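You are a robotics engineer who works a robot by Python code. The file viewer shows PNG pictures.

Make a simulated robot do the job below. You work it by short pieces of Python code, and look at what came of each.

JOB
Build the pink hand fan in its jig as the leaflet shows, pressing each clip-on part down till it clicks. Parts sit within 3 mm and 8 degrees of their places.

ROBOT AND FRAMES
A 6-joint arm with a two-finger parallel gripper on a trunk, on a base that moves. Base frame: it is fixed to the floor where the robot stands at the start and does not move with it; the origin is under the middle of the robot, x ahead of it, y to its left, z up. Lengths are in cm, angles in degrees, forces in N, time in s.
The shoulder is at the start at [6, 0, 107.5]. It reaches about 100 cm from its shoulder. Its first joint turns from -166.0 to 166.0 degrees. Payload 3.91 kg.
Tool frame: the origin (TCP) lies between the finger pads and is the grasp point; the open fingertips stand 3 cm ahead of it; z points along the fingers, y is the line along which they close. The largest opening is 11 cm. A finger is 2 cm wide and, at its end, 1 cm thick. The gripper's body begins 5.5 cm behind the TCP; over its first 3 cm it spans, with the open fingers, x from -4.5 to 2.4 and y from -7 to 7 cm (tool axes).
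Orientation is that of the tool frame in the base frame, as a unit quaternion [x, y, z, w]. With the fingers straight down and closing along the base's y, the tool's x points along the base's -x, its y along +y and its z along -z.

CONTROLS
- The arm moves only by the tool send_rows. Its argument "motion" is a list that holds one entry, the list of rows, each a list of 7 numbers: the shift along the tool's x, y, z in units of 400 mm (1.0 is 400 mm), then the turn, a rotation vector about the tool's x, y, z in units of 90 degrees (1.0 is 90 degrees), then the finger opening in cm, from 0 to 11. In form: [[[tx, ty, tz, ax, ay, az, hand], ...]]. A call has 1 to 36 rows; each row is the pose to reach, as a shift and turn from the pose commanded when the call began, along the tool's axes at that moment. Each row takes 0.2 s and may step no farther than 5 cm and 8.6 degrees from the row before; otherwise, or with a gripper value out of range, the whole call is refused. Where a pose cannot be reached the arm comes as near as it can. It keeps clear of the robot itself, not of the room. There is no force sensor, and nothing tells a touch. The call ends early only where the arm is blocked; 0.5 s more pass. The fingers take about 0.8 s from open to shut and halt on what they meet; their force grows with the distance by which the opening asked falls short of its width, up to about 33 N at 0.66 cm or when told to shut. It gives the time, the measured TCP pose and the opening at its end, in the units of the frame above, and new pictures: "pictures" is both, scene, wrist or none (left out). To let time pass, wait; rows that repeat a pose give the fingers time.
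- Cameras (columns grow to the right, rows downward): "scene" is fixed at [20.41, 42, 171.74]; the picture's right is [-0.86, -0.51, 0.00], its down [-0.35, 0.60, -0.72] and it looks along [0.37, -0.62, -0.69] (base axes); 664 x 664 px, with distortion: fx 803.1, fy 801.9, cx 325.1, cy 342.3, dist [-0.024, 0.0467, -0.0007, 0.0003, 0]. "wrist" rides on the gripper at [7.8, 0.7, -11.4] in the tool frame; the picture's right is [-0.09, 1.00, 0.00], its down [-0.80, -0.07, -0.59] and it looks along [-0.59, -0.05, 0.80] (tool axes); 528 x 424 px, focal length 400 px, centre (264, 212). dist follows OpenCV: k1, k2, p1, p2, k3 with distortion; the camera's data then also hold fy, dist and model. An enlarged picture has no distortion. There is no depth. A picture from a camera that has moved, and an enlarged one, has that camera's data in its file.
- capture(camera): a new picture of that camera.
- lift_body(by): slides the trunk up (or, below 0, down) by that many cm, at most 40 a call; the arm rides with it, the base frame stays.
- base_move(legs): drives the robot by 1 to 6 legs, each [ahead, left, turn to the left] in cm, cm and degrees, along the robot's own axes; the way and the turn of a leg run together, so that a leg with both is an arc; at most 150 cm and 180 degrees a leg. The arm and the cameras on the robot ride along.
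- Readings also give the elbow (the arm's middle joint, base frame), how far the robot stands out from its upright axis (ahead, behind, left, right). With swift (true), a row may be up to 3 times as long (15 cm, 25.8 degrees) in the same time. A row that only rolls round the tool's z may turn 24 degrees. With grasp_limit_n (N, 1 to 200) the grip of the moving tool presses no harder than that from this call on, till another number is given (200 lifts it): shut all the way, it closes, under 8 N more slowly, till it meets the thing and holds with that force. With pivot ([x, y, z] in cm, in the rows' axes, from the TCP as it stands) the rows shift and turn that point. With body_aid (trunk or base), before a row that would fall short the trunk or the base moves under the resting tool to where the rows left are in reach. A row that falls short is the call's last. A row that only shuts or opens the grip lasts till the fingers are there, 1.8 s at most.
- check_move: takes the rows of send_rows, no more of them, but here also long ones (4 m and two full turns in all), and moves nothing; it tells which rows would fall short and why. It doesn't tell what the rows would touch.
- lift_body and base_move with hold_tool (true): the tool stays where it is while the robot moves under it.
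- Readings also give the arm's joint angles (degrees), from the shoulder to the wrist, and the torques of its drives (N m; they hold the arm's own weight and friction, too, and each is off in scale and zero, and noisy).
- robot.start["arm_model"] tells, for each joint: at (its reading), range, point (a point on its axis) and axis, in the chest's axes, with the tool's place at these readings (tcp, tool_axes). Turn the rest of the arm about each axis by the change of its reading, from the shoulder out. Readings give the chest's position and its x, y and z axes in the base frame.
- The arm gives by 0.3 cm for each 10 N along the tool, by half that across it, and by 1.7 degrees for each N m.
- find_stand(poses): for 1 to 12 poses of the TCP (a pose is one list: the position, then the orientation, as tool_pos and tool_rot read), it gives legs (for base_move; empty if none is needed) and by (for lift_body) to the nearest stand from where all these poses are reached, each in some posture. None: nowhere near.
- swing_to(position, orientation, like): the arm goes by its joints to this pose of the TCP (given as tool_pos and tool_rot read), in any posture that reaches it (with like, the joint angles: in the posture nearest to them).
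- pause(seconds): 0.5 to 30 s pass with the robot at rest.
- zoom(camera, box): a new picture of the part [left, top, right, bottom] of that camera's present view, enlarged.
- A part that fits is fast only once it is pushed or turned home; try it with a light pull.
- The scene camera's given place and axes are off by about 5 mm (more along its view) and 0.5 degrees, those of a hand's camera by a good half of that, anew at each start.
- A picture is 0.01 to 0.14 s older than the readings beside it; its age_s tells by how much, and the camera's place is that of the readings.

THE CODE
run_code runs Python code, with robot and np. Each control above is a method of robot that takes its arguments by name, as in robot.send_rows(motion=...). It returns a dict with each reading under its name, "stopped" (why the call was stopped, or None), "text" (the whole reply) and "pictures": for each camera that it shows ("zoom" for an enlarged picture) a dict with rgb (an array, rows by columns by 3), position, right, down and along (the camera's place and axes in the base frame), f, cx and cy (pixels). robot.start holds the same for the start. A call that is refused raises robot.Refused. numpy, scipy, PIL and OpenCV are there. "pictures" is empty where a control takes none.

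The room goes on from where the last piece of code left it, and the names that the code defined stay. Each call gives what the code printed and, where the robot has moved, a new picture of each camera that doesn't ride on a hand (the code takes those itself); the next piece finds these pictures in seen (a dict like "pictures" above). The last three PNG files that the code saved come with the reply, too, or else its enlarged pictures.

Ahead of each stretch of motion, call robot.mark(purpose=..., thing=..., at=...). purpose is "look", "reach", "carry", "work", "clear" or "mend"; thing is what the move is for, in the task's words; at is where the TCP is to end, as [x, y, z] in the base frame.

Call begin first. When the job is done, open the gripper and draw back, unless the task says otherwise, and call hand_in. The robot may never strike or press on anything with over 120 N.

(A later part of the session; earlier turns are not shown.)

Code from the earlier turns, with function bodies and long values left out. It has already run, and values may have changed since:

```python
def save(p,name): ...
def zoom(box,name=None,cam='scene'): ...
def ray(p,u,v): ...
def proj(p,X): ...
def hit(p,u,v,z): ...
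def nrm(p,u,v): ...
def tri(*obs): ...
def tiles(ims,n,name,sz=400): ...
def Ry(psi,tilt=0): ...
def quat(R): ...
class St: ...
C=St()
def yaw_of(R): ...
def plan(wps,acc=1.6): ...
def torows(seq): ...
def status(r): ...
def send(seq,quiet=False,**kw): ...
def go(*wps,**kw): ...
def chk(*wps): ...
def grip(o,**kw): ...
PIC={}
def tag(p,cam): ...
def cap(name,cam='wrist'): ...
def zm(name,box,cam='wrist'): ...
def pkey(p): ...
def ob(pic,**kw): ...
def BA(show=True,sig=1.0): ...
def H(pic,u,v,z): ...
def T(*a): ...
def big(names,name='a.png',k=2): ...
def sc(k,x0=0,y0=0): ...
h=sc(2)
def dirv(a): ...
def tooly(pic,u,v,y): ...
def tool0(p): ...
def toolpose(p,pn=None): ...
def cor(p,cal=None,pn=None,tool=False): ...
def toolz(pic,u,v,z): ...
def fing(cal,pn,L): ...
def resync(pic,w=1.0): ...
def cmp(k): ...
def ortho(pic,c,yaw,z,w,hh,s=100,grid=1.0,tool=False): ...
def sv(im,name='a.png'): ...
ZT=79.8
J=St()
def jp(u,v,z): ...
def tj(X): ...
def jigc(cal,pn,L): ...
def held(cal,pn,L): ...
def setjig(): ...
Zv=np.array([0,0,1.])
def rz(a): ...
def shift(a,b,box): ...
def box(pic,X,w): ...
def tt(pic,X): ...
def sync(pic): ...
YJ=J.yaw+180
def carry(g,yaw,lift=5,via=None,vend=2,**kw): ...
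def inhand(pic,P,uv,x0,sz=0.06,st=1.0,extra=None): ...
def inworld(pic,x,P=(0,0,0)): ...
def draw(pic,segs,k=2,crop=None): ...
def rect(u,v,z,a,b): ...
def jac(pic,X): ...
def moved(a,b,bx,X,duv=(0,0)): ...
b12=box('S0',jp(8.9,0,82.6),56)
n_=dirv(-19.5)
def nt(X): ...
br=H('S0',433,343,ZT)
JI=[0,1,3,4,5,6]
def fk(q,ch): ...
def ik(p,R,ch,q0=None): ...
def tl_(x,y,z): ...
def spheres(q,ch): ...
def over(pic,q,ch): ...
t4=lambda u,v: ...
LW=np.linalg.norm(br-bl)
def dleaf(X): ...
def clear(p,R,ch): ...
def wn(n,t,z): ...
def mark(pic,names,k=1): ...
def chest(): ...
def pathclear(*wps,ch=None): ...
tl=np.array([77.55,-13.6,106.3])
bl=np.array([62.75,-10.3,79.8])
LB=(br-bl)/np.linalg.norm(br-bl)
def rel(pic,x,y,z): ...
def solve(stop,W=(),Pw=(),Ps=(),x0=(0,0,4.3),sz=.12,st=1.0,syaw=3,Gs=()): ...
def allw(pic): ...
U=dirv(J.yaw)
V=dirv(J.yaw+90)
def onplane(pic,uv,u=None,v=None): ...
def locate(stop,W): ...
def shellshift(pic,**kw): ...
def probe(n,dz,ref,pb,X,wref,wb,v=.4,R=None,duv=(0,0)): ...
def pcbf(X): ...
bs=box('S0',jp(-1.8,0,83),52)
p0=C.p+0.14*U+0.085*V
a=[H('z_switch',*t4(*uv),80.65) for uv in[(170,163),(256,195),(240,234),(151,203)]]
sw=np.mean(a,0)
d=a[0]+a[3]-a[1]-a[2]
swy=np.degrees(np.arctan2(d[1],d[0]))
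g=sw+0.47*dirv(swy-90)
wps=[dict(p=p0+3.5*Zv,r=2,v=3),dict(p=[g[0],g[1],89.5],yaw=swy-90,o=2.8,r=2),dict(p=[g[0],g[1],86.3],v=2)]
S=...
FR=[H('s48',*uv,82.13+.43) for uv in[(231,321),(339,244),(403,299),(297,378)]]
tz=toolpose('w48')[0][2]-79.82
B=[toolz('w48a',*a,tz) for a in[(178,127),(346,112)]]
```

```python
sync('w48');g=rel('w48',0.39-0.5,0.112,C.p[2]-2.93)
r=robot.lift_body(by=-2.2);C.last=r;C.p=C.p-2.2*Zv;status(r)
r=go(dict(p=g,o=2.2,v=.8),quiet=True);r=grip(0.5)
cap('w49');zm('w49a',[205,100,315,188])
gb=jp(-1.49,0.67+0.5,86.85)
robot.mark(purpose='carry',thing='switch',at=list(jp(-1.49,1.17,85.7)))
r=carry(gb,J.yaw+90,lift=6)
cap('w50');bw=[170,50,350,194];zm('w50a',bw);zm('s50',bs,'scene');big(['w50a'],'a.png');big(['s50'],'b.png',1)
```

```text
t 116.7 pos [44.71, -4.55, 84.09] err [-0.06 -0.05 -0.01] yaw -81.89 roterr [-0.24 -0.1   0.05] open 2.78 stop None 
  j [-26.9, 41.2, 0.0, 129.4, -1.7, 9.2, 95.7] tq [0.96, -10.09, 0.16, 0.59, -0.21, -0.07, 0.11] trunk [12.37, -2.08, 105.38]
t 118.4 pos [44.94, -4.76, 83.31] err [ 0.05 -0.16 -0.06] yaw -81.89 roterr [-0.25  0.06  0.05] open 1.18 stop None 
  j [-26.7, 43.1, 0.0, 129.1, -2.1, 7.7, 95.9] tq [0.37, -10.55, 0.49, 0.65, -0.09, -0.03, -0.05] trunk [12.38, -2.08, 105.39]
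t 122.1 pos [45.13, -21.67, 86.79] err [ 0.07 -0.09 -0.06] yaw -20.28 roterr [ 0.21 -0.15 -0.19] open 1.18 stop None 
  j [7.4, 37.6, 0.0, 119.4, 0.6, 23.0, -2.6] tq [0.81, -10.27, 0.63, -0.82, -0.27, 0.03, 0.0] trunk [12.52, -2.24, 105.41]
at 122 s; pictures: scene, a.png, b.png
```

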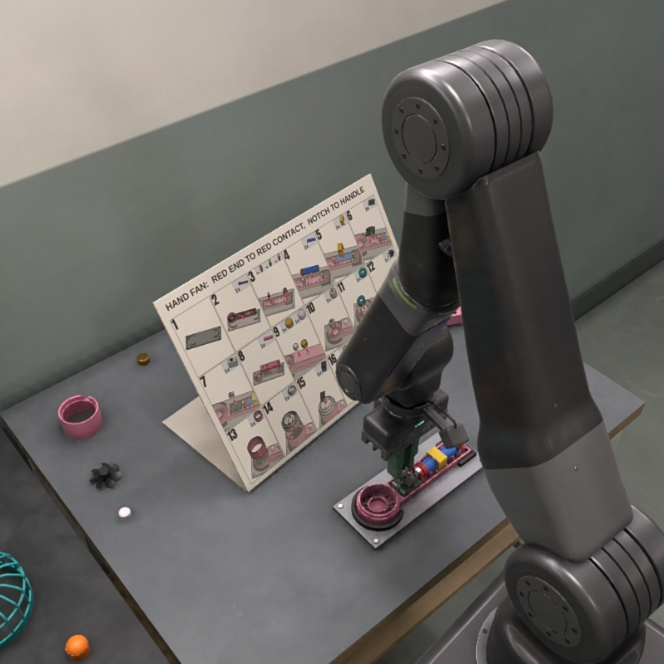

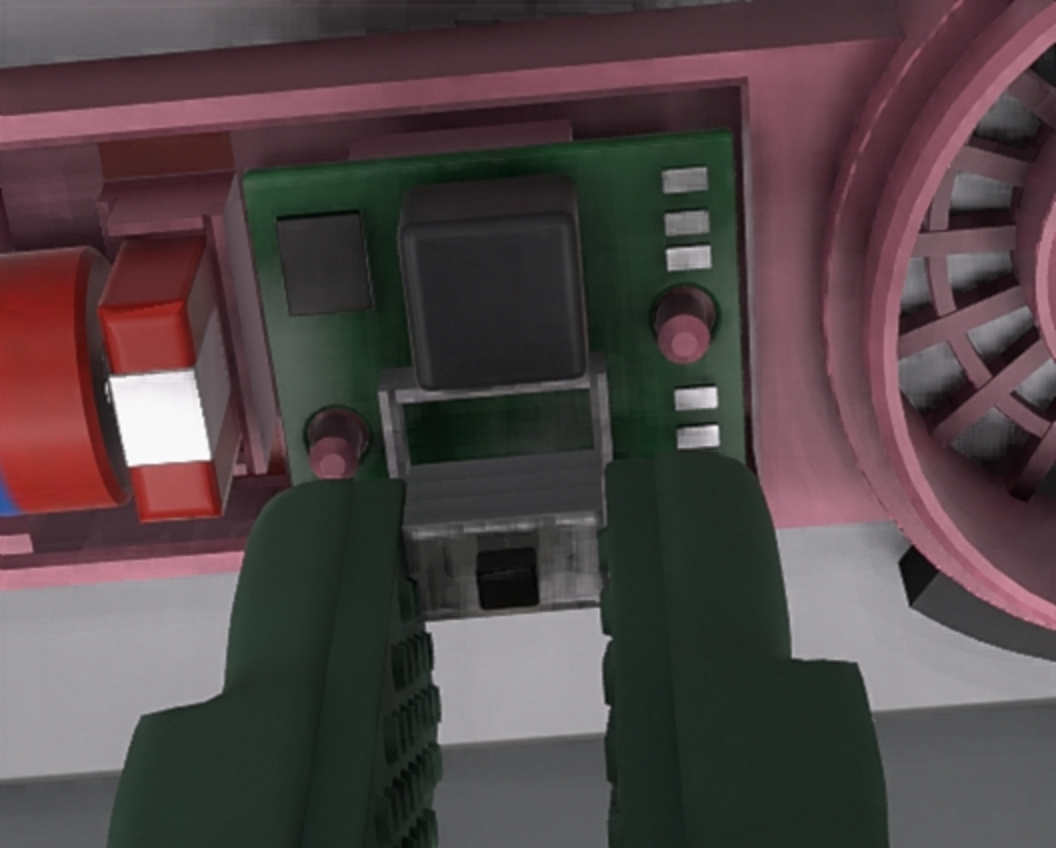

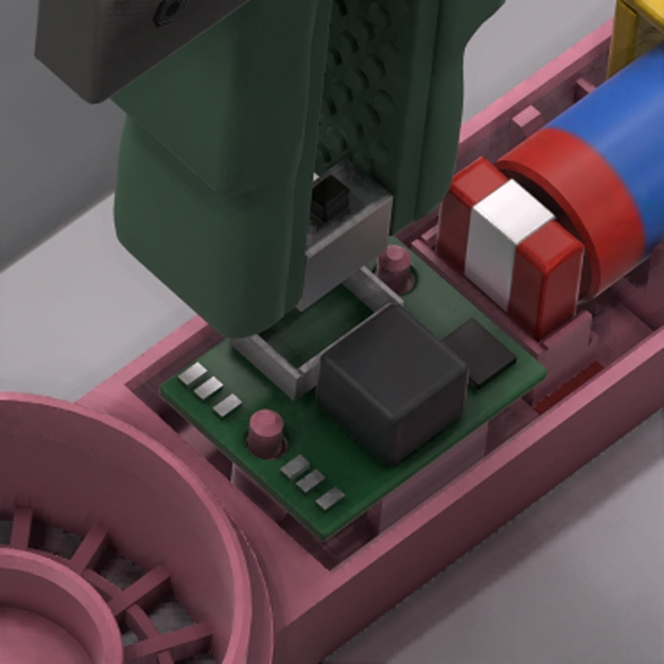

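```python
ds=shellshift('s48',Jsp2=(393,252),Jsp1=(265,417),Jc1=(128,388),Jc2=(337,574))
W=[('w50a',X,h(*uv)) for X,uv in[(H('s48',265,417,82.44),(685,346)),(H('s48',393,252,82.44),(331,464)),(H('s48',337,574,81.85),(749,77)),(FR[2],(379,391)),(FR[3],(606,373)),(H('s48',548,367,82.13),(243,176)),(H('s48',325,534,82.13),(732,129))]]
Pw=[('w50a',P,h(*uv)) for P,uv in[((.34,-.65,0),(410,465)),((.34,.65,0),(598,450)),((.34,-.65,-.97),(404,529)),((.34,.65,-.97),(599,515))]]
Ps=[('s50',P,uv) for P,uv in[((.34,-.65,-.97),(392,197)),((.34,-.65,0),(385,246))]]
x=solve('w50',W,Pw,Ps,x0=(.5,0,3.55),st=.7)
print([tj(H('w50a',*h(*uv),82.56)) for uv in[(379,391),(606,373)]],'cube',[tj(H('w50a',*h(*uv),83.08)) for uv in[(416,387),(587,374)]])
```

```text
shell shift [0.096 0.042] [[0.04, -0.12], [0.04, -0.11], [-0.02, -0.06], [-0.03, -0.13]]
pose corr [-0.01  0.09  0.12 -0.02  0.    0.12] in hand [ 0.49 -0.02  3.41  0.11 -0.12  0.3 ] 
res [0.2, -0.2, 1.0, 0.7, -1.8, -2.6, 1.1, 0.4, 1.0, -0.6, -0.8, 0.9, 0.3, 0.9, -0.8, -0.1, 0.3, 0.3, -1.3, -0.0, 1.2, -0.4, -0.6, -1.3, -0.3, 1.9]
tool [-1.54  1.17 86.86] part [-1.53  0.68 83.45] part yaw-jig 89.65 up axis (u,v) deg [ 0.1 -0.1]
[array([-0.65,  0.17, 82.56]), array([-2.26,  0.17, 82.56])] cube [array([-9.700e-01, -6.000e-02,  8.308e+01]), array([-2.140e+00, -5.000e-02,  8.308e+01])]
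at 122 s; pictures: none, as the robot has not moved
```

```python
p0=C.p+0.06*U-0.01*V
robot.mark(purpose='work',thing='switch',at=list(p0-1.32*Zv))
r=go(dict(p=p0-0.4*Zv,R=rz(.35)@C.R,v=.4,r=.1),dict(p=p0-1.25*Zv,v=.3))
zm('s51',bs,'scene');zm('w51',bw)
pb=(310,168,392,240);wb=(215,250,300,306);X=jp(-1.3,.6,84)
print(moved('s50','s51',pb,X,(.06,-.01)),shift('w50a','w51',wb));big(['w51','s51'],'a.png',1)
```

```text
t 123.2 pos [45.11, -21.66, 85.58] err [ 0.08 -0.03 -0.02] yaw -19.70 roterr [ 0.32 -0.17  0.04] open 1.18 stop None 
  j [7.6, 39.6, 0.0, 119.5, 0.7, 20.8, -3.4] tq [1.57, -10.48, 0.95, -0.65, -0.26, 0.1, -0.03] trunk [12.54, -2.25, 105.41]
dz -1.19 side -0.04 q 0.89 [-0.11 -0.05  0.83]
at 123 s; pictures: scene, a.png
```

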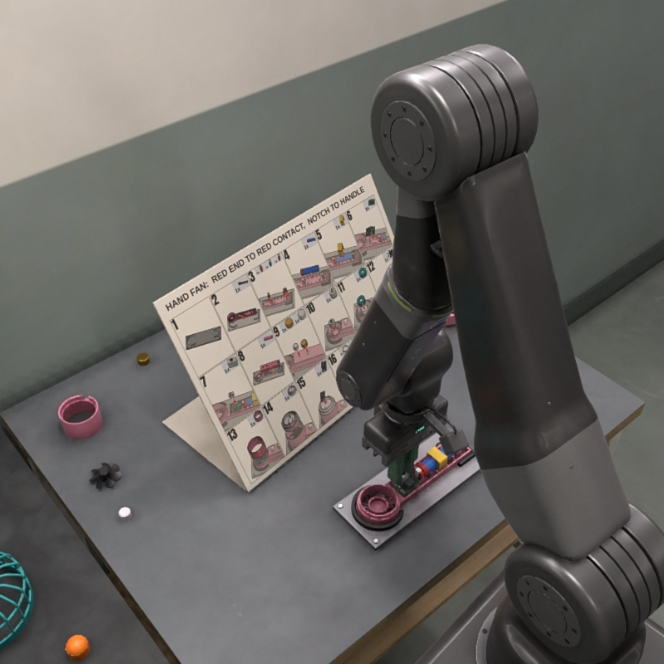

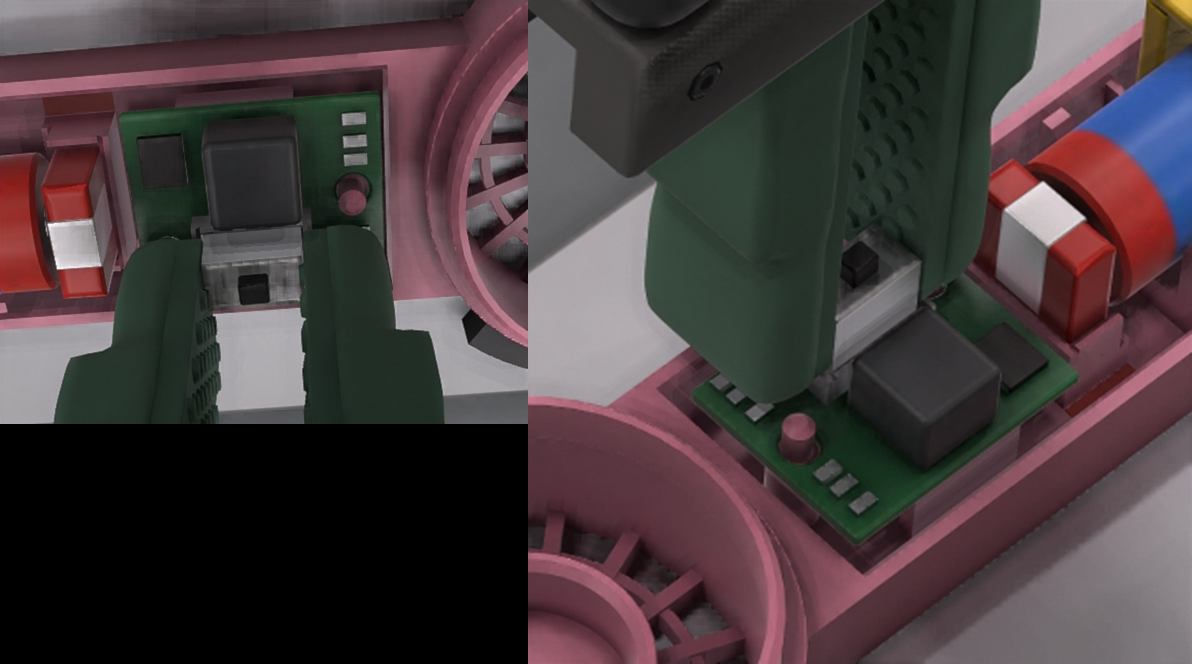

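```python
p0=p0+0.04*V
pb=(308,235,392,305)
probe('52',-2.05,'s51',pb,X,'w51',wb)
probe('53',-1.05,'s52',(305,238,390,310),X,'w52',wb)
print('board',moved('s52','s53',(280,455,355,520),jp(-3,-.8,82)),moved('s52','s53',(440,320,530,395),jp(-.4,-.7,82)),'shell',moved('s52','s53',(20,540,140,640),jp(-5.5,0,82)))
tiles([PIC[k]['rgb'] for k in('w52','s52','w53','s53')],4,'a.png',450)
```

```text
cmd -2.05 dz -0.03 side -0.00 q 0.99 in hand [-0.01  0.01  0.99] z 85.55 tq -5.82 1.16 None
cmd -1.05 dz 0.28 side 0.06 q 0.98 in hand [-0.06 -0.3   0.95] z 85.83 tq -10.97 -1.6 None
board dz 0.00 side 0.01 q 0.97 dz -0.01 side 0.01 q 0.98 shell dz 0.00 side 0.00 q 1.00
at 125 s; pictures: scene, a.png
```

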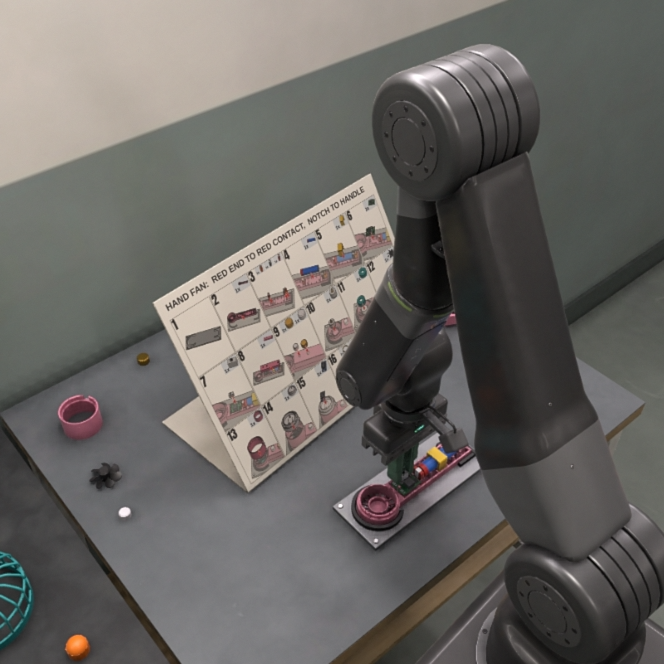

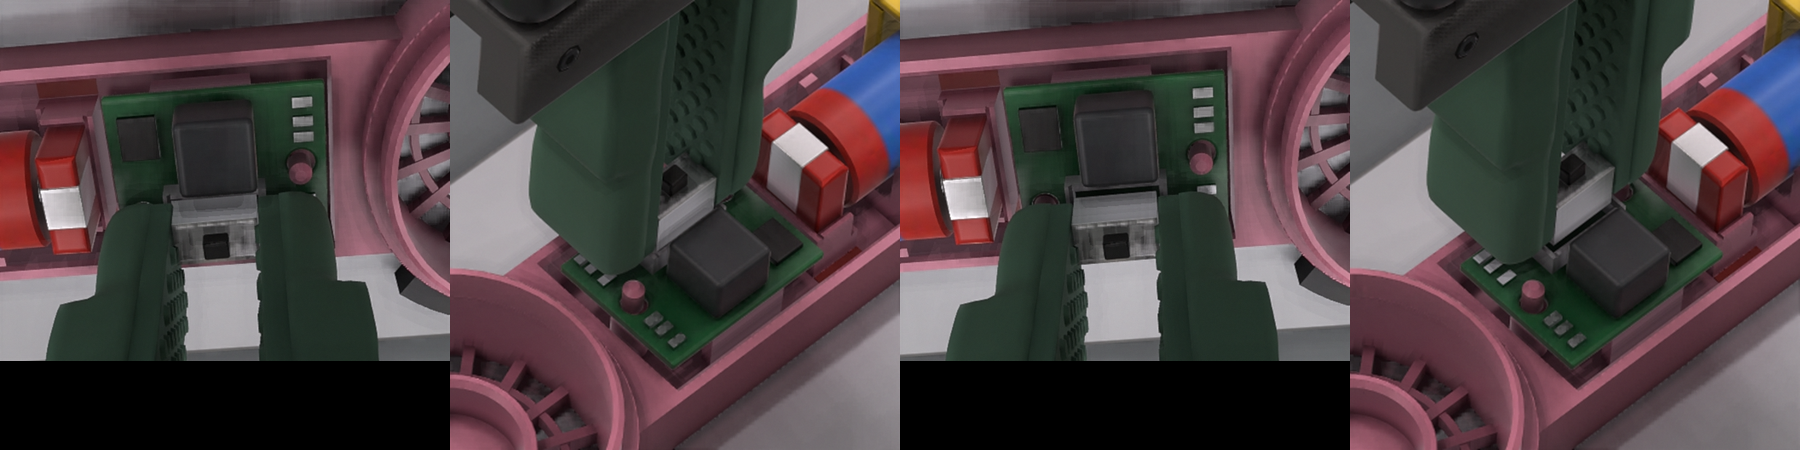

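```python
robot.mark(purpose='mend',thing='switch',at=list(p0-1.1*Zv))
go(dict(p=p0-1.25*Zv,v=.4),quiet=True);grip(1.65,quiet=True)
zm('s54',bs,'scene');print('let go',moved('s52','s54',(305,238,390,310),X))
go(dict(p=p0-1.0*Zv,v=.4),quiet=True);r=grip(0.5)
zm('s55',bs,'scene');zm('w55',bw);print(moved('s52','s55',(305,238,390,310),X),shift('w52','w55',wb))
wb2=(215,245,300,301)
probe('56',-1.75,'s55',(305,238,390,310),X,'w55',wb2)
probe('57',-0.78,'s56',(305,238,390,310),X,'w55',wb2)
print('board',moved('s56','s57',(280,455,355,520),jp(-3,-.8,82)),moved('s56','s57',(440,320,530,395),jp(-.4,-.7,82)))
tiles([PIC[k]['rgb'] for k in('w56','s56','w57','s57')],4,'a.png',450)
```

```text
let go dz 0.47 side 3.53 q 0.91
t 128.0 pos [45.29, -21.7, 85.98] err [ 0.22 -0.06  0.13] yaw -19.81 roterr [ 0.11 -0.02 -0.07] open 1.22 stop None 
  j [7.6, 39.1, 0.0, 119.4, 0.4, 21.5, -3.0] tq [0.01, -10.59, 0.52, -1.05, -0.28, -0.09, -0.06] trunk [12.49, -2.15, 105.38]
dz 0.09 side 0.04 q 0.97 [ 0.73 -8.3   0.93]
cmd -1.75 dz -0.14 side -0.01 q 0.97 in hand [-0.06  8.09  0.91] z 85.6 tq -6.75 -0.06 None
cmd -0.78 dz 0.43 side -0.03 q 0.98 in hand [-0.12  7.68  0.94] z 86.05 tq -11.11 -1.1 None
board dz 0.44 side -0.02 q 0.89 dz 0.42 side -0.02 q 0.79
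at 130 s; pictures: scene, a.png
```

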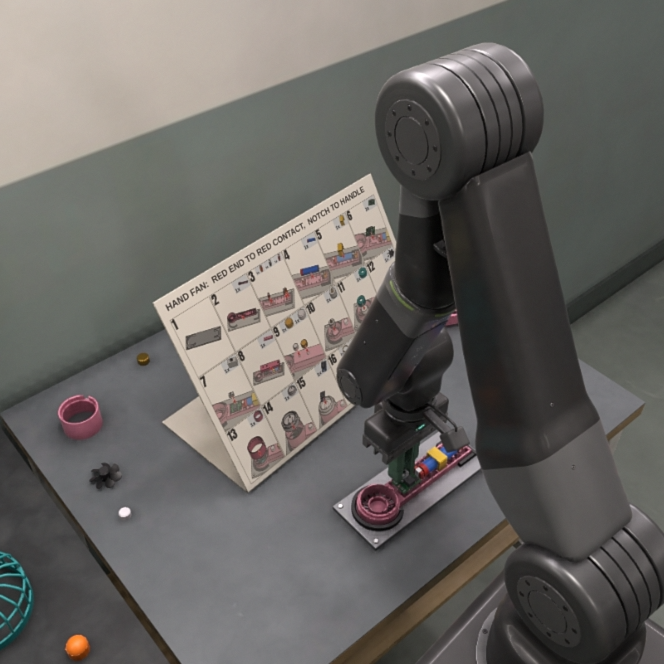

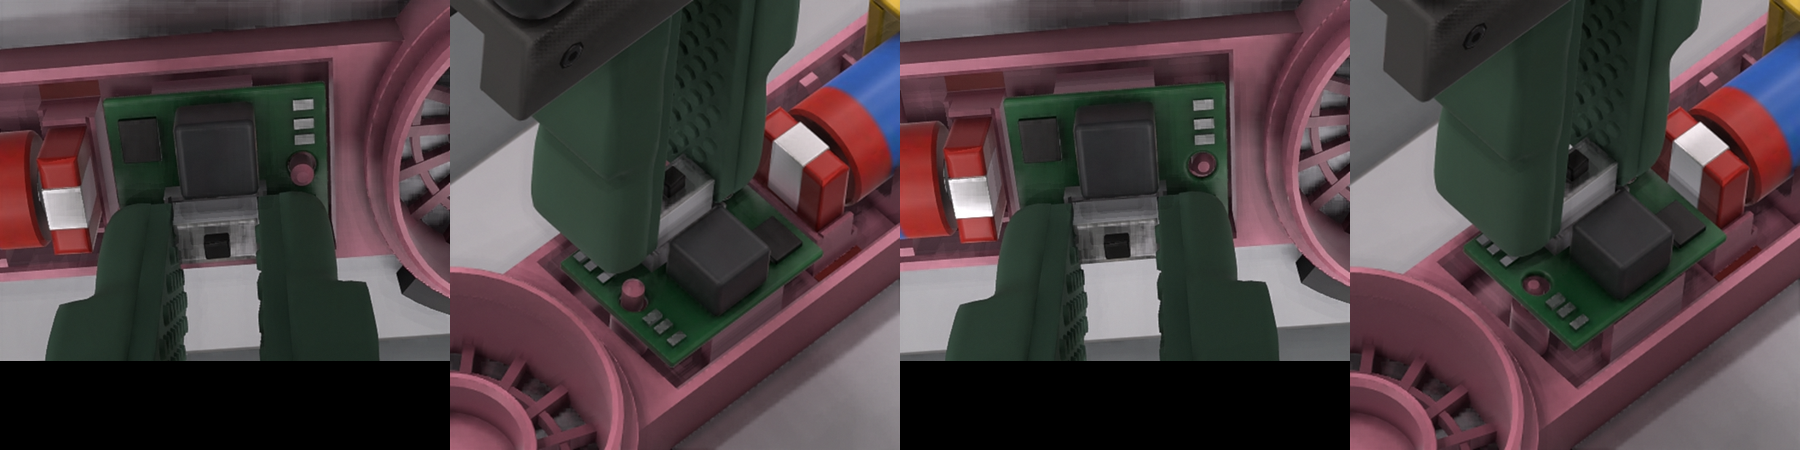

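```python
robot.mark(purpose='work',thing='switch',at=list(p0-1.4*Zv))
probe('58',-1.45,'s56',(280,455,355,520),jp(-3,-.8,82),'w55',wb2,v=.3)
robot.mark(purpose='clear',thing='switch',at=list(p0+3*Zv))
grip(1.65,quiet=True)
big(['z_cover'],'a.png',2);big(['s58'],'b.png',1)
```

```text
cmd -1.45 dz 0.08 side 0.02 q 0.92 in hand [-0.1   8.44  0.93] z 85.63 tq -9.06 -0.07 None
at 131 s; pictures: scene, a.png, b.png
```

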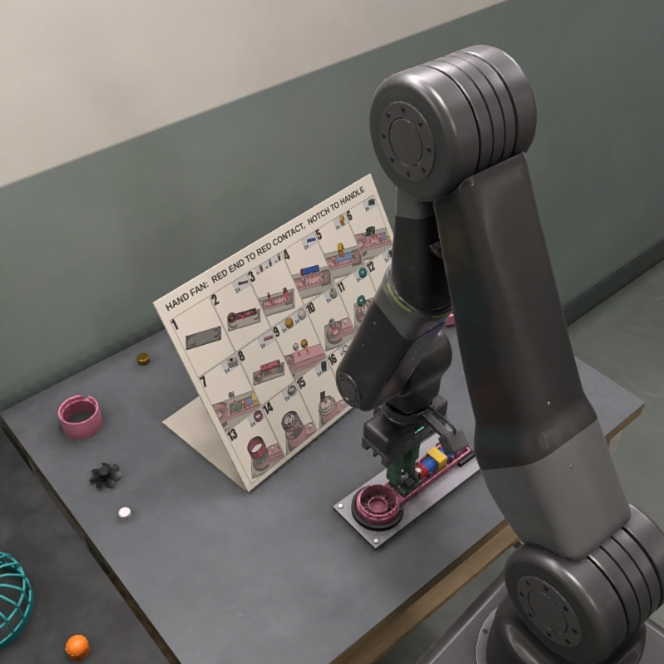

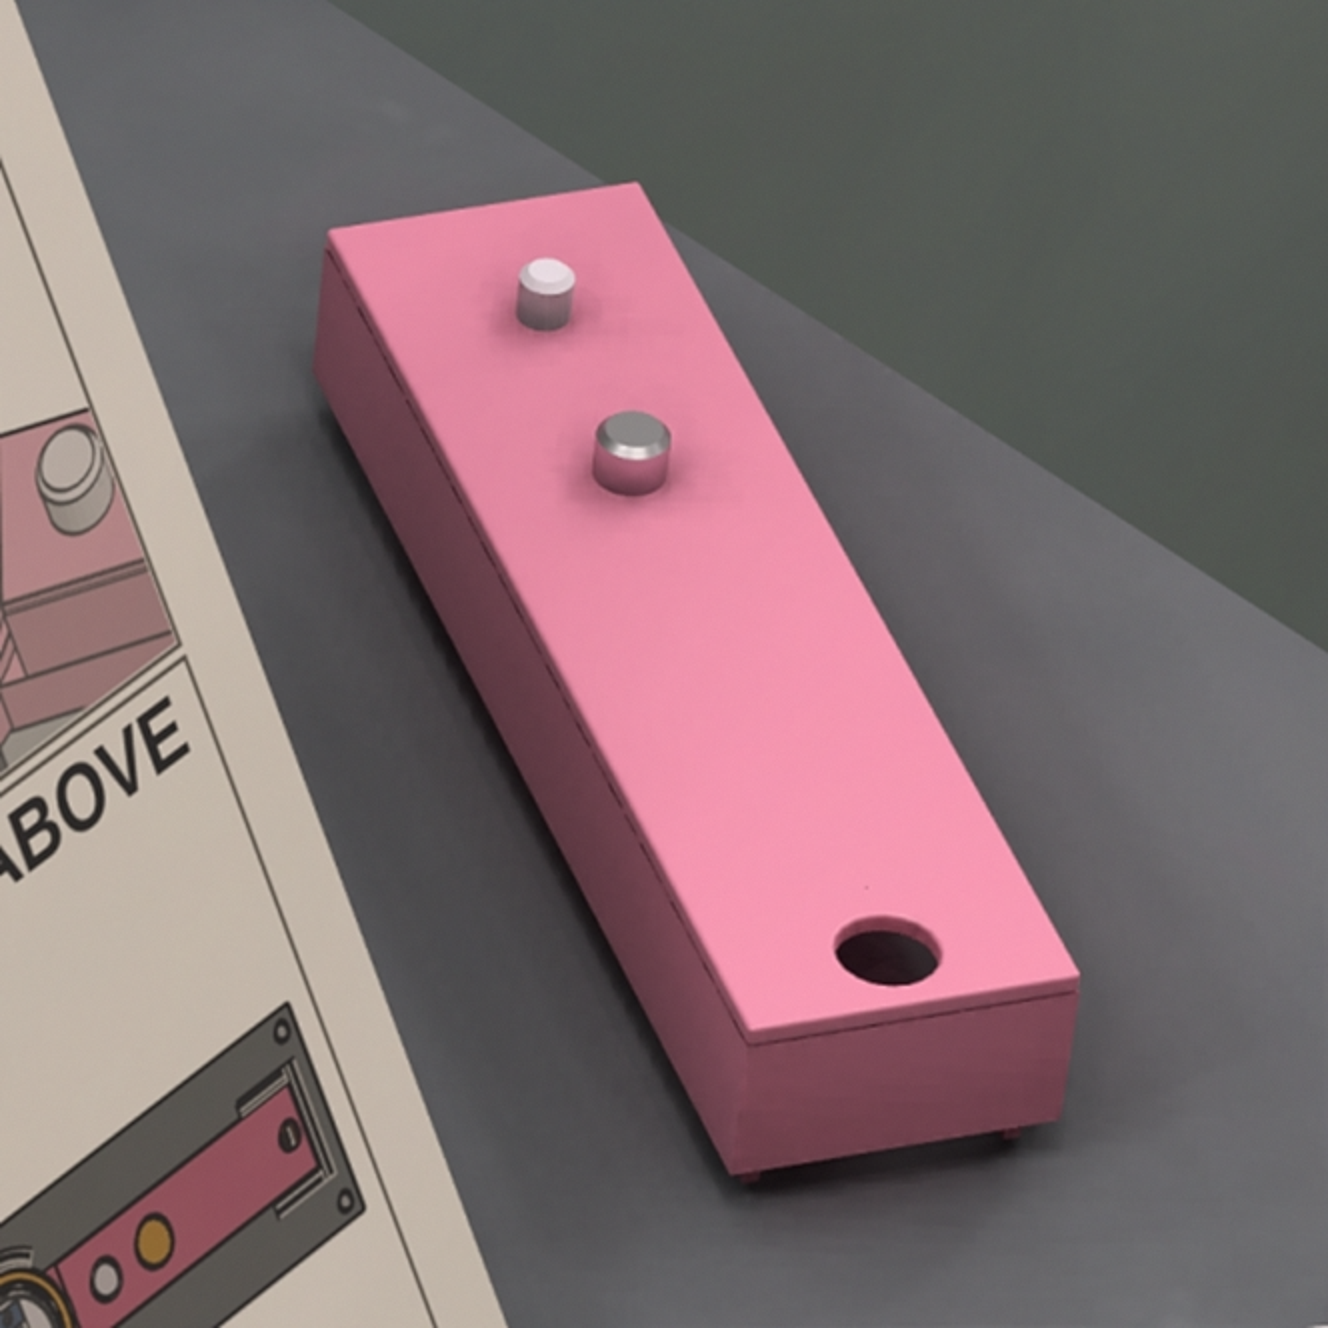

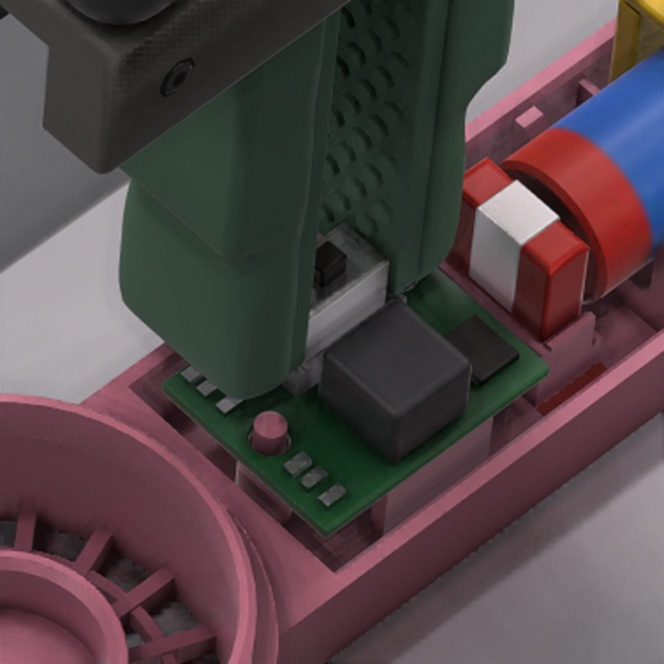

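```python
zm('s59t',[400,520,544,664],'scene');big(['s59t'],'a.png',1)
print('base screw',T('w8',(485.5,116),'w16',(474,151)))
print([H('w48',70,93,z) for z in(20,25,30)])
cv=[H('z_cover',*h(*uv),79.85+2.3) for uv in[(329,232),(639,182),(1080,974),(751,1035)]];print(cv)
cvc=np.mean(cv,0);d=cv[2]+cv[3]-cv[0]-cv[1];cy=np.degrees(np.arctan2(d[1],d[0]));print(cvc,cy,np.linalg.norm(d)/2,np.linalg.norm(cv[2]-cv[3]))
print(H('z_cover',*h(751,1181),79.85),H('z_cover',*h(1012,1138),79.85))
tr=tl+LB*LW;print(tr,br)
```

```text
base screw (array([13.64, 18.47, 27.26]), [0.0, 0.0])
[array([  7.88, -27.67,  20.  ]), array([ 10.24, -25.69,  25.  ]), array([ 12.6, -23.7,  30. ])]
[array([ 62.46, -65.23,  82.15]), array([ 59.88, -67.71,  82.15]), array([ 50.58, -57.92,  82.15]), array([ 53.13, -55.38,  82.15])]
[ 56.5125 -61.56    82.15  ] 133.4882334052053 13.53519948135231 3.599180462271935
[ 53.06 -55.79  79.85] [ 50.98 -57.74  79.85]
[ 67.9797087  -53.89281852 106.3       ] [ 53.14 -50.76  79.8 ]
at 131 s; pictures: a.png
```

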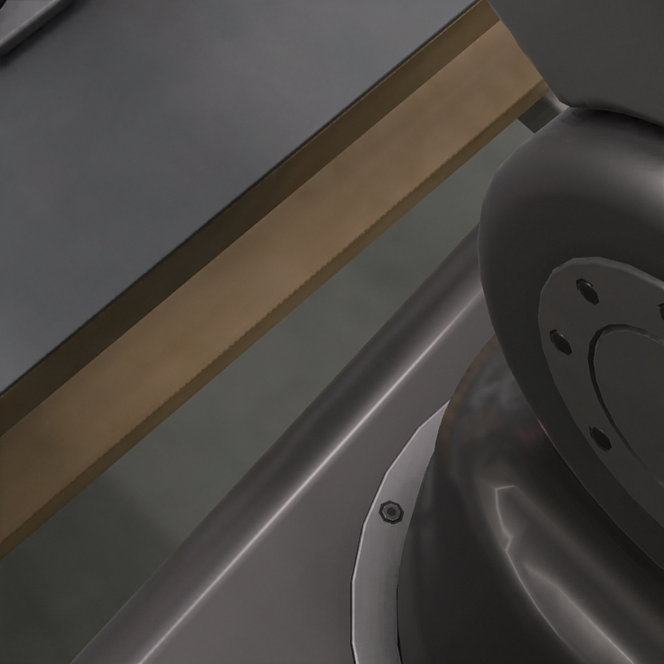

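```python
def boxpts(x0,x1,y0,y1,z0,z1,s=.8):
    g=np.stack(np.meshgrid(*[np.linspace(a,b,max(2,int(abs(b-a)/s)+1)) for a,b in((x0,x1),(y0,y1),(z0,z1))]),-1).reshape(-1,3);return g
HAND=np.vstack([boxpts(-2.4,2.4,-7,7,-5.5,-7.5),boxpts(-2.6,2.6,-6.6,6.6,-7.5,-11),boxpts(-5.2,-2.4,-2.2,2.2,-6.5,-10.5),boxpts(2.4,10.5,-1.3,2.7,-10.8,-15.3)]+[np.array([[4.2*np.cos(a),4.2*np.sin(a),z] for a in np.arange(0,6.28,.3) for z in(-11,-12.5,-14)])])
def handpts(p,R,o): return np.vstack([HAND,boxpts(-1,1,o/2,o/2+1.1,3.1,0),boxpts(-1,1,-o/2,-o/2-1.1,3.1,0),boxpts(-1.1,1.1,o/2,o/2+1.8,0,-5.5),boxpts(-1.1,1.1,-o/2,-o/2-1.8,0,-5.5)])@R.T+p
LB=(br-bl)/np.linalg.norm(br-bl);LW=np.linalg.norm(br-bl)
def cl2(p,R,ch,o=3,q0=None):
    p=np.array(p,float);q,e=ik(p,R,ch,q0);S=spheres(q,ch);S=S[S[:,4]<5];d=dleaf(S[:,:3])-S[:,3];Hp=handpts(p,R,o)
    return q,e,d.min(),dleaf(Hp).min(),min((WALL-S[:,:3]@n_-S[:,3]).min(),(WALL-Hp@n_).min())
WALL=100.5
def clear(p,R,ch,o=3): q,e,a,b,w=cl2(p,R,ch,o);return 'err %.1f j3 %.0f j5 %.0f j6 %.0f arm %.1f hand %.1f wall %.1f'%(e,q[2],q[4],q[5],a,b,w)
def pathclear(*wps,ch=None):
    ch=chest() if ch is None else ch;q=np.array(C.last['joint angles'])[JI];out=[];qs=[]
    for p,R,o in plan(list(wps)): q,*v=cl2(p,R,ch,o,q);out.append(v);qs.append(q)
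    out=np.array(out);print('rows',len(out),'ikerr %.2f arm %.1f@%d hand %.1f@%d wall %.1f'%(out[:,0].max(),out[:,1].min(),out[:,1].argmin(),out[:,2].min(),out[:,2].argmin(),out[:,3].min()),'qmin',np.round(np.min(qs,0)),'qmax',np.round(np.max(qs,0)))
cd=dirv(cy-180)
for off in(0,1,2,3):
  for ti in(0,-10,-15):
    R=Ry(cy-180,ti);p=cvc+off*cd;p[2]=80.8;p=p-3*R[:,2];print(off,ti,clear(p,R,chest(),4.6),'| +4:',clear(p+4*Zv,R,chest(),4.6)[-30:])
print(Ry(cy-180,-10)[:,2],cd)
```

```text
0 0 err 0.0 j3 45 j5 64 j6 -5 arm 2.1 hand 2.9 wall 19.3 | +4:  -5 arm 3.4 hand 2.8 wall 19.3
0 -10 err 0.0 j3 32 j5 81 j6 -4 arm 2.1 hand 4.4 wall 15.7 | +4:  -4 arm 3.2 hand 3.7 wall 15.7
0 -15 err 0.0 j3 24 j5 90 j6 -4 arm 1.9 hand 5.2 wall 13.9 | +4:  -4 arm 3.0 hand 4.3 wall 13.9
1 0 err 0.0 j3 42 j5 66 j6 -4 arm 2.2 hand 3.6 wall 18.4 | +4:  -4 arm 3.3 hand 3.4 wall 18.4
1 -10 err 0.0 j3 29 j5 83 j6 -4 arm 2.1 hand 5.1 wall 14.8 | +4:  -4 arm 3.2 hand 4.5 wall 14.8
1 -15 err 0.0 j3 20 j5 93 j6 -4 arm 1.8 hand 6.0 wall 13.0 | +4:  -4 arm 2.9 hand 5.1 wall 13.0
2 0 err 0.0 j3 39 j5 68 j6 -4 arm 2.2 hand 4.1 wall 17.5 | +4:  -4 arm 3.3 hand 3.9 wall 17.5
2 -10 err 0.0 j3 24 j5 85 j6 -4 arm 2.0 hand 5.9 wall 13.9 | +4:  -4 arm 3.2 hand 5.2 wall 13.9
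2 -15 err 0.0 j3 15 j5 96 j6 -4 arm 1.7 hand 6.8 wall 12.1 | +4:  -4 arm 2.8 hand 5.9 wall 12.1
3 0 err 0.0 j3 36 j5 69 j6 -4 arm 2.2 hand 4.8 wall 16.6 | +4:  -4 arm 3.4 hand 4.6 wall 16.6
3 -10 err 0.0 j3 20 j5 88 j6 -4 arm 1.9 hand 6.6 wall 13.0 | +4:  -4 arm 3.0 hand 6.0 wall 13.0
3 -15 err 0.0 j3 8 j5 99 j6 -4 arm 1.5 hand 7.4 wall 11.2 | +4:  -4 arm 2.6 hand 6.8 wall 11.2
[-0.11950565  0.12598448 -0.98480775] [ 0.68820559 -0.72551572  0.        ]
at 131 s; pictures: none, as the robot has not moved
```

```python
wps=[dict(p=p0+5*Zv,r=3,v=3.5),dict(p=wn(60,-30,107),o=7,r=10),dict(p=wn(75,-42,111),yaw=-20,o=9)]
pathclear(*wps);chk(*wps)
robot.mark(purpose='reach',thing='cover',at=list(wn(75,-42,111)))
r=go(*wps);cap('w60');big(['w60'],'a.png',2);zm('s60',box('S0',jp(-1.5,0,82.5),52),'scene');big(['s60'],'b.png',1)
```

```text
rows 16 ikerr 0.00 arm 18.2@0 hand 9.9@13 wall 18.0 qmin [  7.  27.  19.  -0.  22. -33.] qmax [ 38.  62. 120.  -0. 100.  -2.]
every row is in reach
t 135.0 pos [56.69, -64.64, 111.25] err [ 0.01 -0.01  0.25] yaw -19.81 roterr [ 0.07 -0.25  0.19] open 9.01 stop None 
  j [37.8, 61.1, 0.0, 18.7, 0.3, 100.0, -32.8] tq [0.43, -21.17, 0.48, -6.67, -0.81, -0.06, 0.15] trunk [12.52, -2.32, 105.29]
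at 135 s; pictures: scene, a.png, b.png
```

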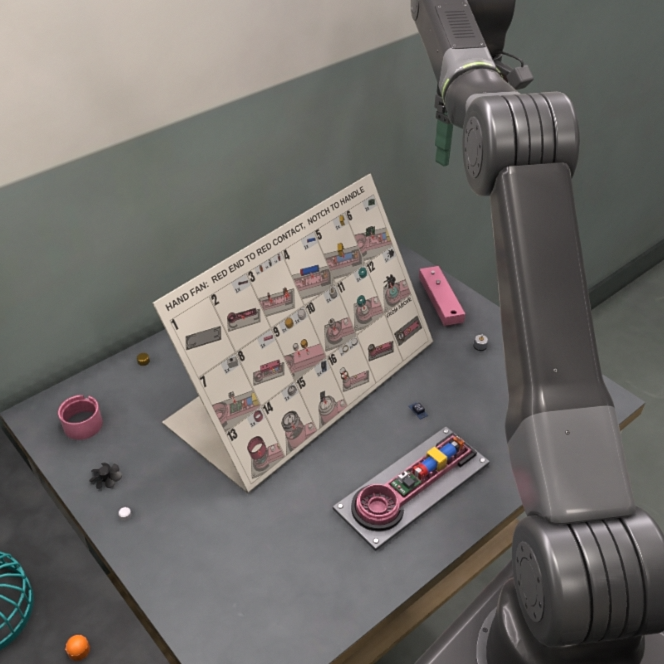

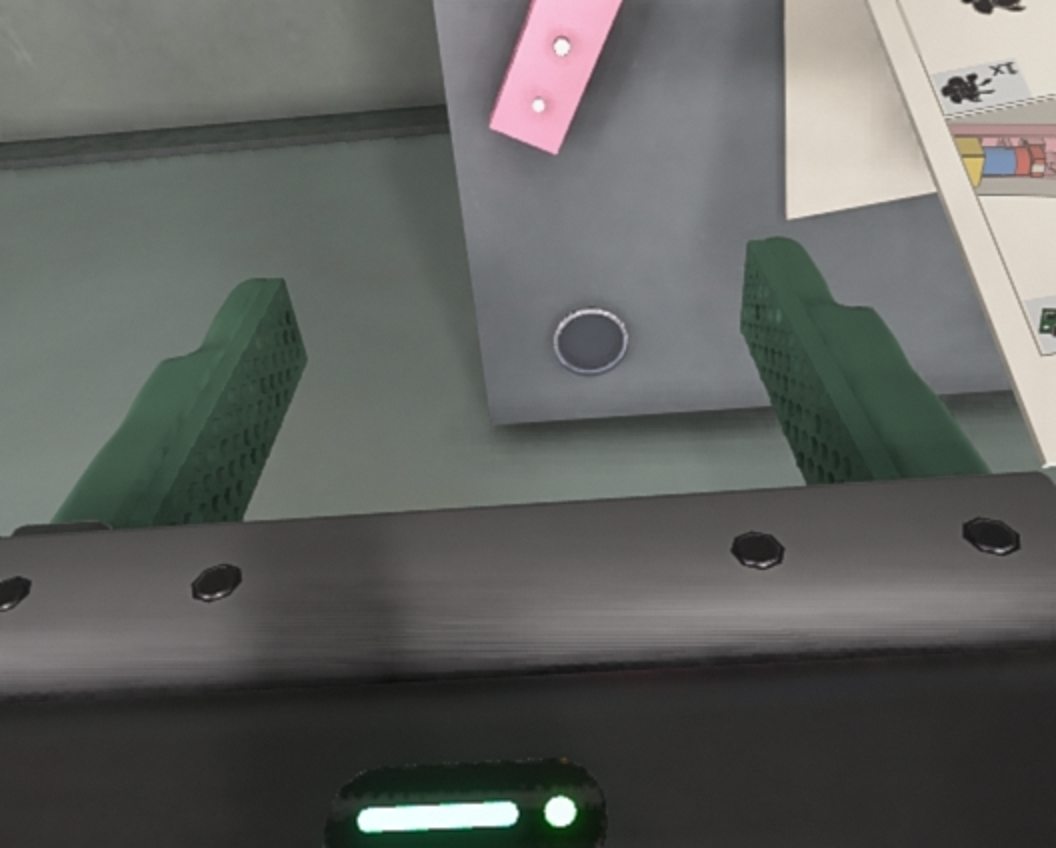

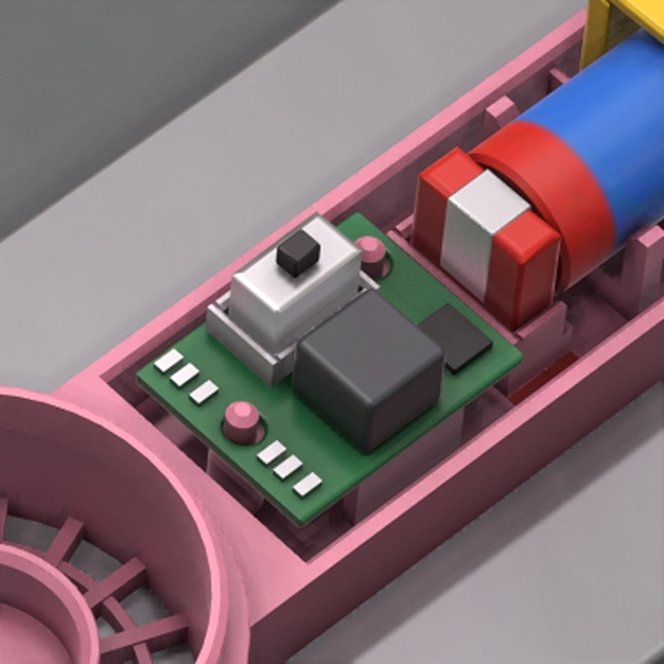

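```python
zm('w60l',[251,135,339,206]);zm('w60c',[225,0,335,88]);zm('s60j',[325,405,495,575],'scene');zm('s60e',b12,'scene');big(['w60l','w60c'],'a.png',1);big(['s60j','s60e'],'b.png',1)
for k,uv,z in[('lens',(591,342),80.5),('corner',(494,424),ZT),('edge',(433,0),ZT),('foot',(787,219),ZT),('skirt floor',(5,141),0),('skirt floor',(440,104),0)]: X=H('w60',*h(*uv),z);print(k,X,nt(X))
print(T('w60',h(1046,467),'S0',(372,174)),tr)
```

```text
lens [ 74.26 -68.19  80.5 ] [ 92.8 -39.5  80.5]
corner [ 77.84 -76.56  79.8 ] [ 98.9 -46.2  79.8]
edge [ 53.91 -68.04  79.8 ] [ 73.5 -46.1  79.8]
foot [ 71.87 -55.32  79.8 ] [ 86.2 -28.2  79.8]
skirt floor [  51.46 -148.47    0.  ] [  98.1 -122.8    0. ]
skirt floor [ 74.2  -86.36   0.  ] [ 98.8 -56.6   0. ]
(array([ 67.67, -54.42, 106.27]), [0.17, 0.17]) [ 67.9797087  -53.89281852 106.3       ]
at 135 s; pictures: a.png, b.png
```

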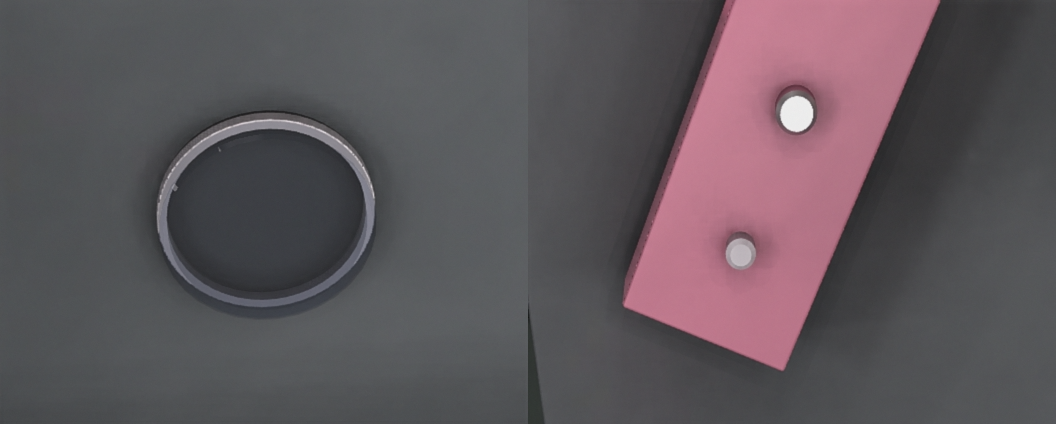

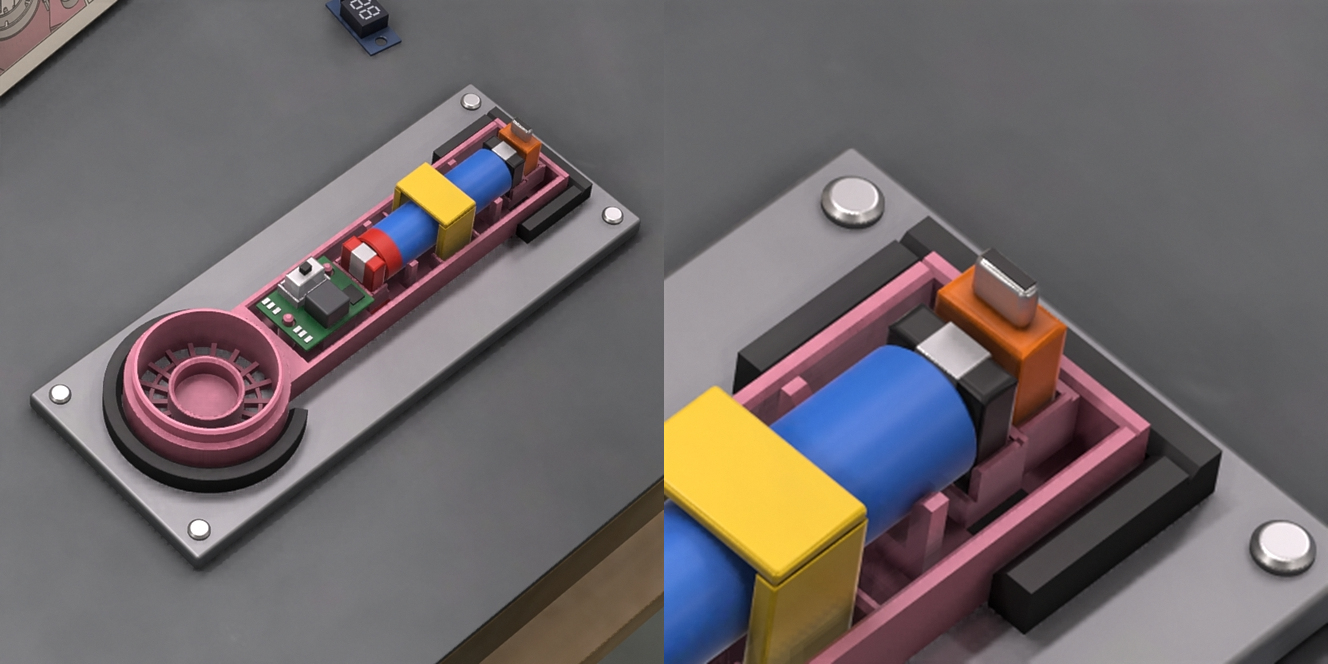

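```python
LW+=0.55;WALL=99.8
for pic,uvs,ch in[('s16u',[(365,660),(400,570)],[0.05,-.1,107.5,0]),('s59t',[(70,664),(478,225)],[12.5,-2.2,105.4,-14.8])]:
    for dz in(-18,-20,-24,-30,-36): print(pic,dz,[np.round(rz(-ch[3])@(H(pic,*uv,ch[2]+dz)-ch[:3]),1).tolist() for uv in uvs])
PT={'knob':(wn(94.9,8.9,83.2),3),'teal':(wn(94.9,1.1,83.6),4),'hub':(wn(92,-11.8,84),6.5),'lens':(wn(92.8,-39.5,83.1),5.5)}
for st in[(15,0),(17,0),(17,3),(18.5,2)]:
    ch=list(wn(*st,112.4))+[-20];print(st)
    for k in('knob','teal','hub'): print('   ',k,clear(PT[k][0],Ry(-20),ch,PT[k][1]))
```

```text
s16u -18 [[17.3, -2.9, -18.0], [17.2, -6.8, -18.0]]
s16u -20 [[17.2, -4.0, -20.0], [17.2, -8.0, -20.0]]
s16u -24 [[17.1, -6.2, -24.0], [17.0, -10.4, -24.0]]
s16u -30 [[16.9, -9.5, -30.0], [16.9, -14.0, -30.0]]
s16u -36 [[16.7, -12.8, -36.0], [16.7, -17.5, -36.0]]
s59t -18 [[16.5, 10.7, -18.0], [16.4, -5.6, -18.0]]
s59t -20 [[16.9, 9.9, -20.0], [16.9, -6.8, -20.0]]
s59t -24 [[17.9, 8.3, -24.0], [17.9, -9.2, -24.0]]
s59t -30 [[19.4, 5.9, -30.0], [19.3, -12.7, -30.0]]
s59t -36 [[20.8, 3.5, -36.0], [20.8, -16.3, -36.0]]
(15, 0)
    knob err 0.0 j3 26 j5 69 j6 13 arm -0.4 hand 9.4 wall -0.3
    teal err 0.0 j3 29 j5 68 j6 7 arm 0.1 hand 8.5 wall -0.3
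    hub err 0.0 j3 36 j5 64 j6 -4 arm 0.2 hand 4.6 wall 2.6
(17, 0)
    knob err 0.0 j3 34 j5 65 j6 13 arm 0.7 hand 9.4 wall -0.3
    teal err 0.0 j3 36 j5 64 j6 7 arm 1.2 hand 8.5 wall -0.3
    hub err 0.0 j3 42 j5 60 j6 -4 arm 1.0 hand 4.6 wall 2.6
(17, 3)
    knob err 0.0 j3 35 j5 64 j6 10 arm 1.0 hand 9.4 wall -0.3
    teal err 0.0 j3 36 j5 64 j6 4 arm 1.3 hand 8.5 wall -0.3
    hub err 0.0 j3 40 j5 61 j6 -6 arm 0.9 hand 4.6 wall 2.6
(18.5, 2)
    knob err 0.0 j3 39 j5 61 j6 12 arm 1.7 hand 9.4 wall -0.3
    teal err 0.0 j3 41 j5 61 j6 5 arm 2.0 hand 8.5 wall -0.3
    hub err 0.0 j3 45 j5 58 j6 -5 arm 1.6 hand 4.6 wall 2.6
at 135 s; pictures: none, as the robot has not moved
```

```python
for zc in(105.3,108,112.3):
    ch=chest();ch[2]=zc
    for z in(84.0,84.4): print(zc,z,clear([cvc[0],cvc[1],z],Ry(cy-180),ch,4.6))
print(clear(jp(3,0,85.6),Ry(YJ),chest()),clear(jp(3,0,85.6),Ry(YJ),chest()[:2]+[108,-15]))
sv(np.hstack([over('s19',[-16.4,63.2,59.0,-.3,57.5,157.3],[12.6,-2.0,107.56,-14.8]),over('s1g',[-17.5,28.8,99.2,.3,51.6,27.4],[.2,-.1,107.6,0])]))
```

```text
105.3 84.0 err 0.0 j3 46 j5 64 j6 -4 arm 1.7 hand 2.4 wall 18.6
105.3 84.4 err 0.0 j3 46 j5 64 j6 -4 arm 1.8 hand 2.3 wall 18.6
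108 84.0 err 0.0 j3 46 j5 62 j6 -4 arm 1.7 hand 2.4 wall 18.6
108 84.4 err 0.0 j3 46 j5 62 j6 -4 arm 1.8 hand 2.3 wall 18.6
112.3 84.0 err 0.0 j3 45 j5 59 j6 -4 arm 1.7 hand 2.4 wall 18.6
112.3 84.4 err 0.0 j3 45 j5 59 j6 -4 arm 1.8 hand 2.3 wall 18.6
err 0.0 j3 120 j5 21 j6 -100 arm 19.4 hand 13.4 wall 44.3 err 0.0 j3 120 j5 16 j6 -100 arm 19.4 hand 13.4 wall 44.3
at 135 s; pictures: a.png
```

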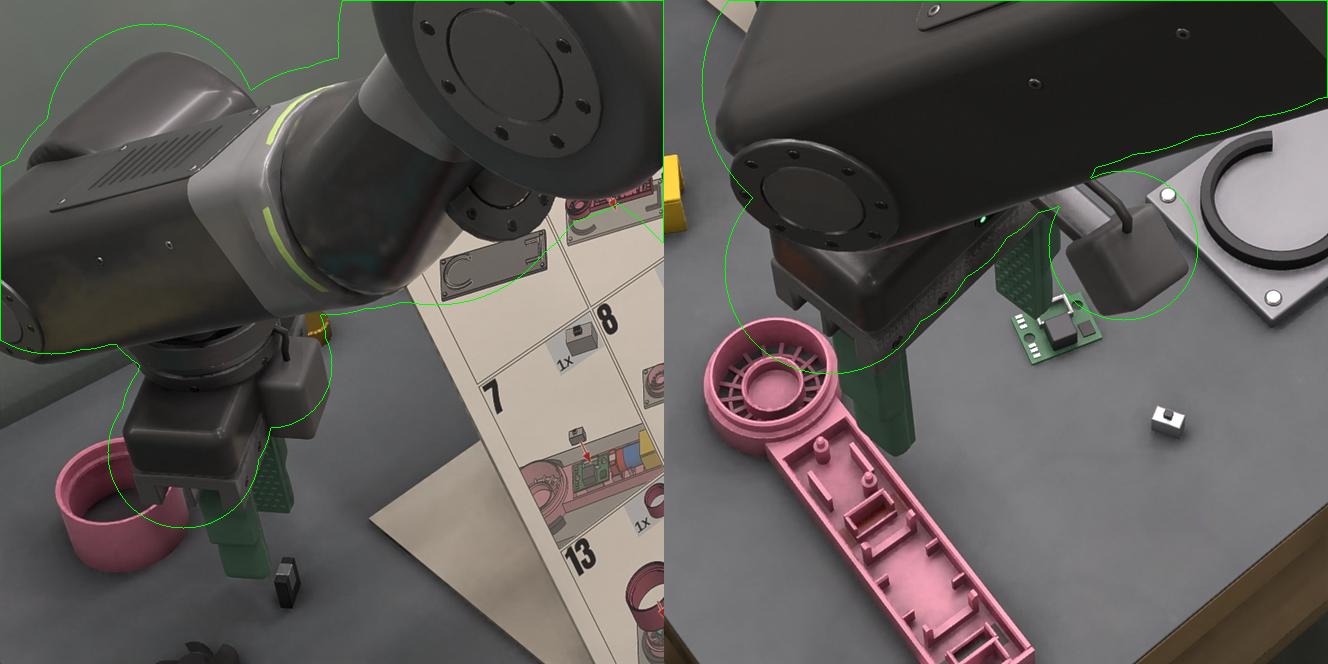

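```python
for off in(-2,-1,0,1,2,3):
    row=[]
    for ti in(0,5,10,15):
        R=Ry(cy-180,ti);p=cvc+off*cd;p[2]=81.0;p=p-3*R[:,2];q,e,a,b,w=cl2(p,R,chest(),4.4);row.append('%.1f/%.1f'%(a,b))
    print(off,row)
```

```text
-2 ['2.1/1.2', '2.9/0.8', '4.0/0.7', '5.1/0.7']
-1 ['1.8/1.7', '2.4/1.3', '3.3/0.9', '4.4/0.7']
0 ['1.7/2.4', '2.1/1.8', '2.8/1.3', '3.8/1.0']
1 ['1.7/3.0', '1.8/2.5', '2.3/1.9', '3.1/1.4']
2 ['1.8/3.6', '1.7/3.0', '2.0/2.4', '2.6/2.0']
3 ['1.8/4.3', '1.7/3.5', '1.7/2.8', '2.2/2.3']
at 135 s; pictures: none, as the robot has not moved
```

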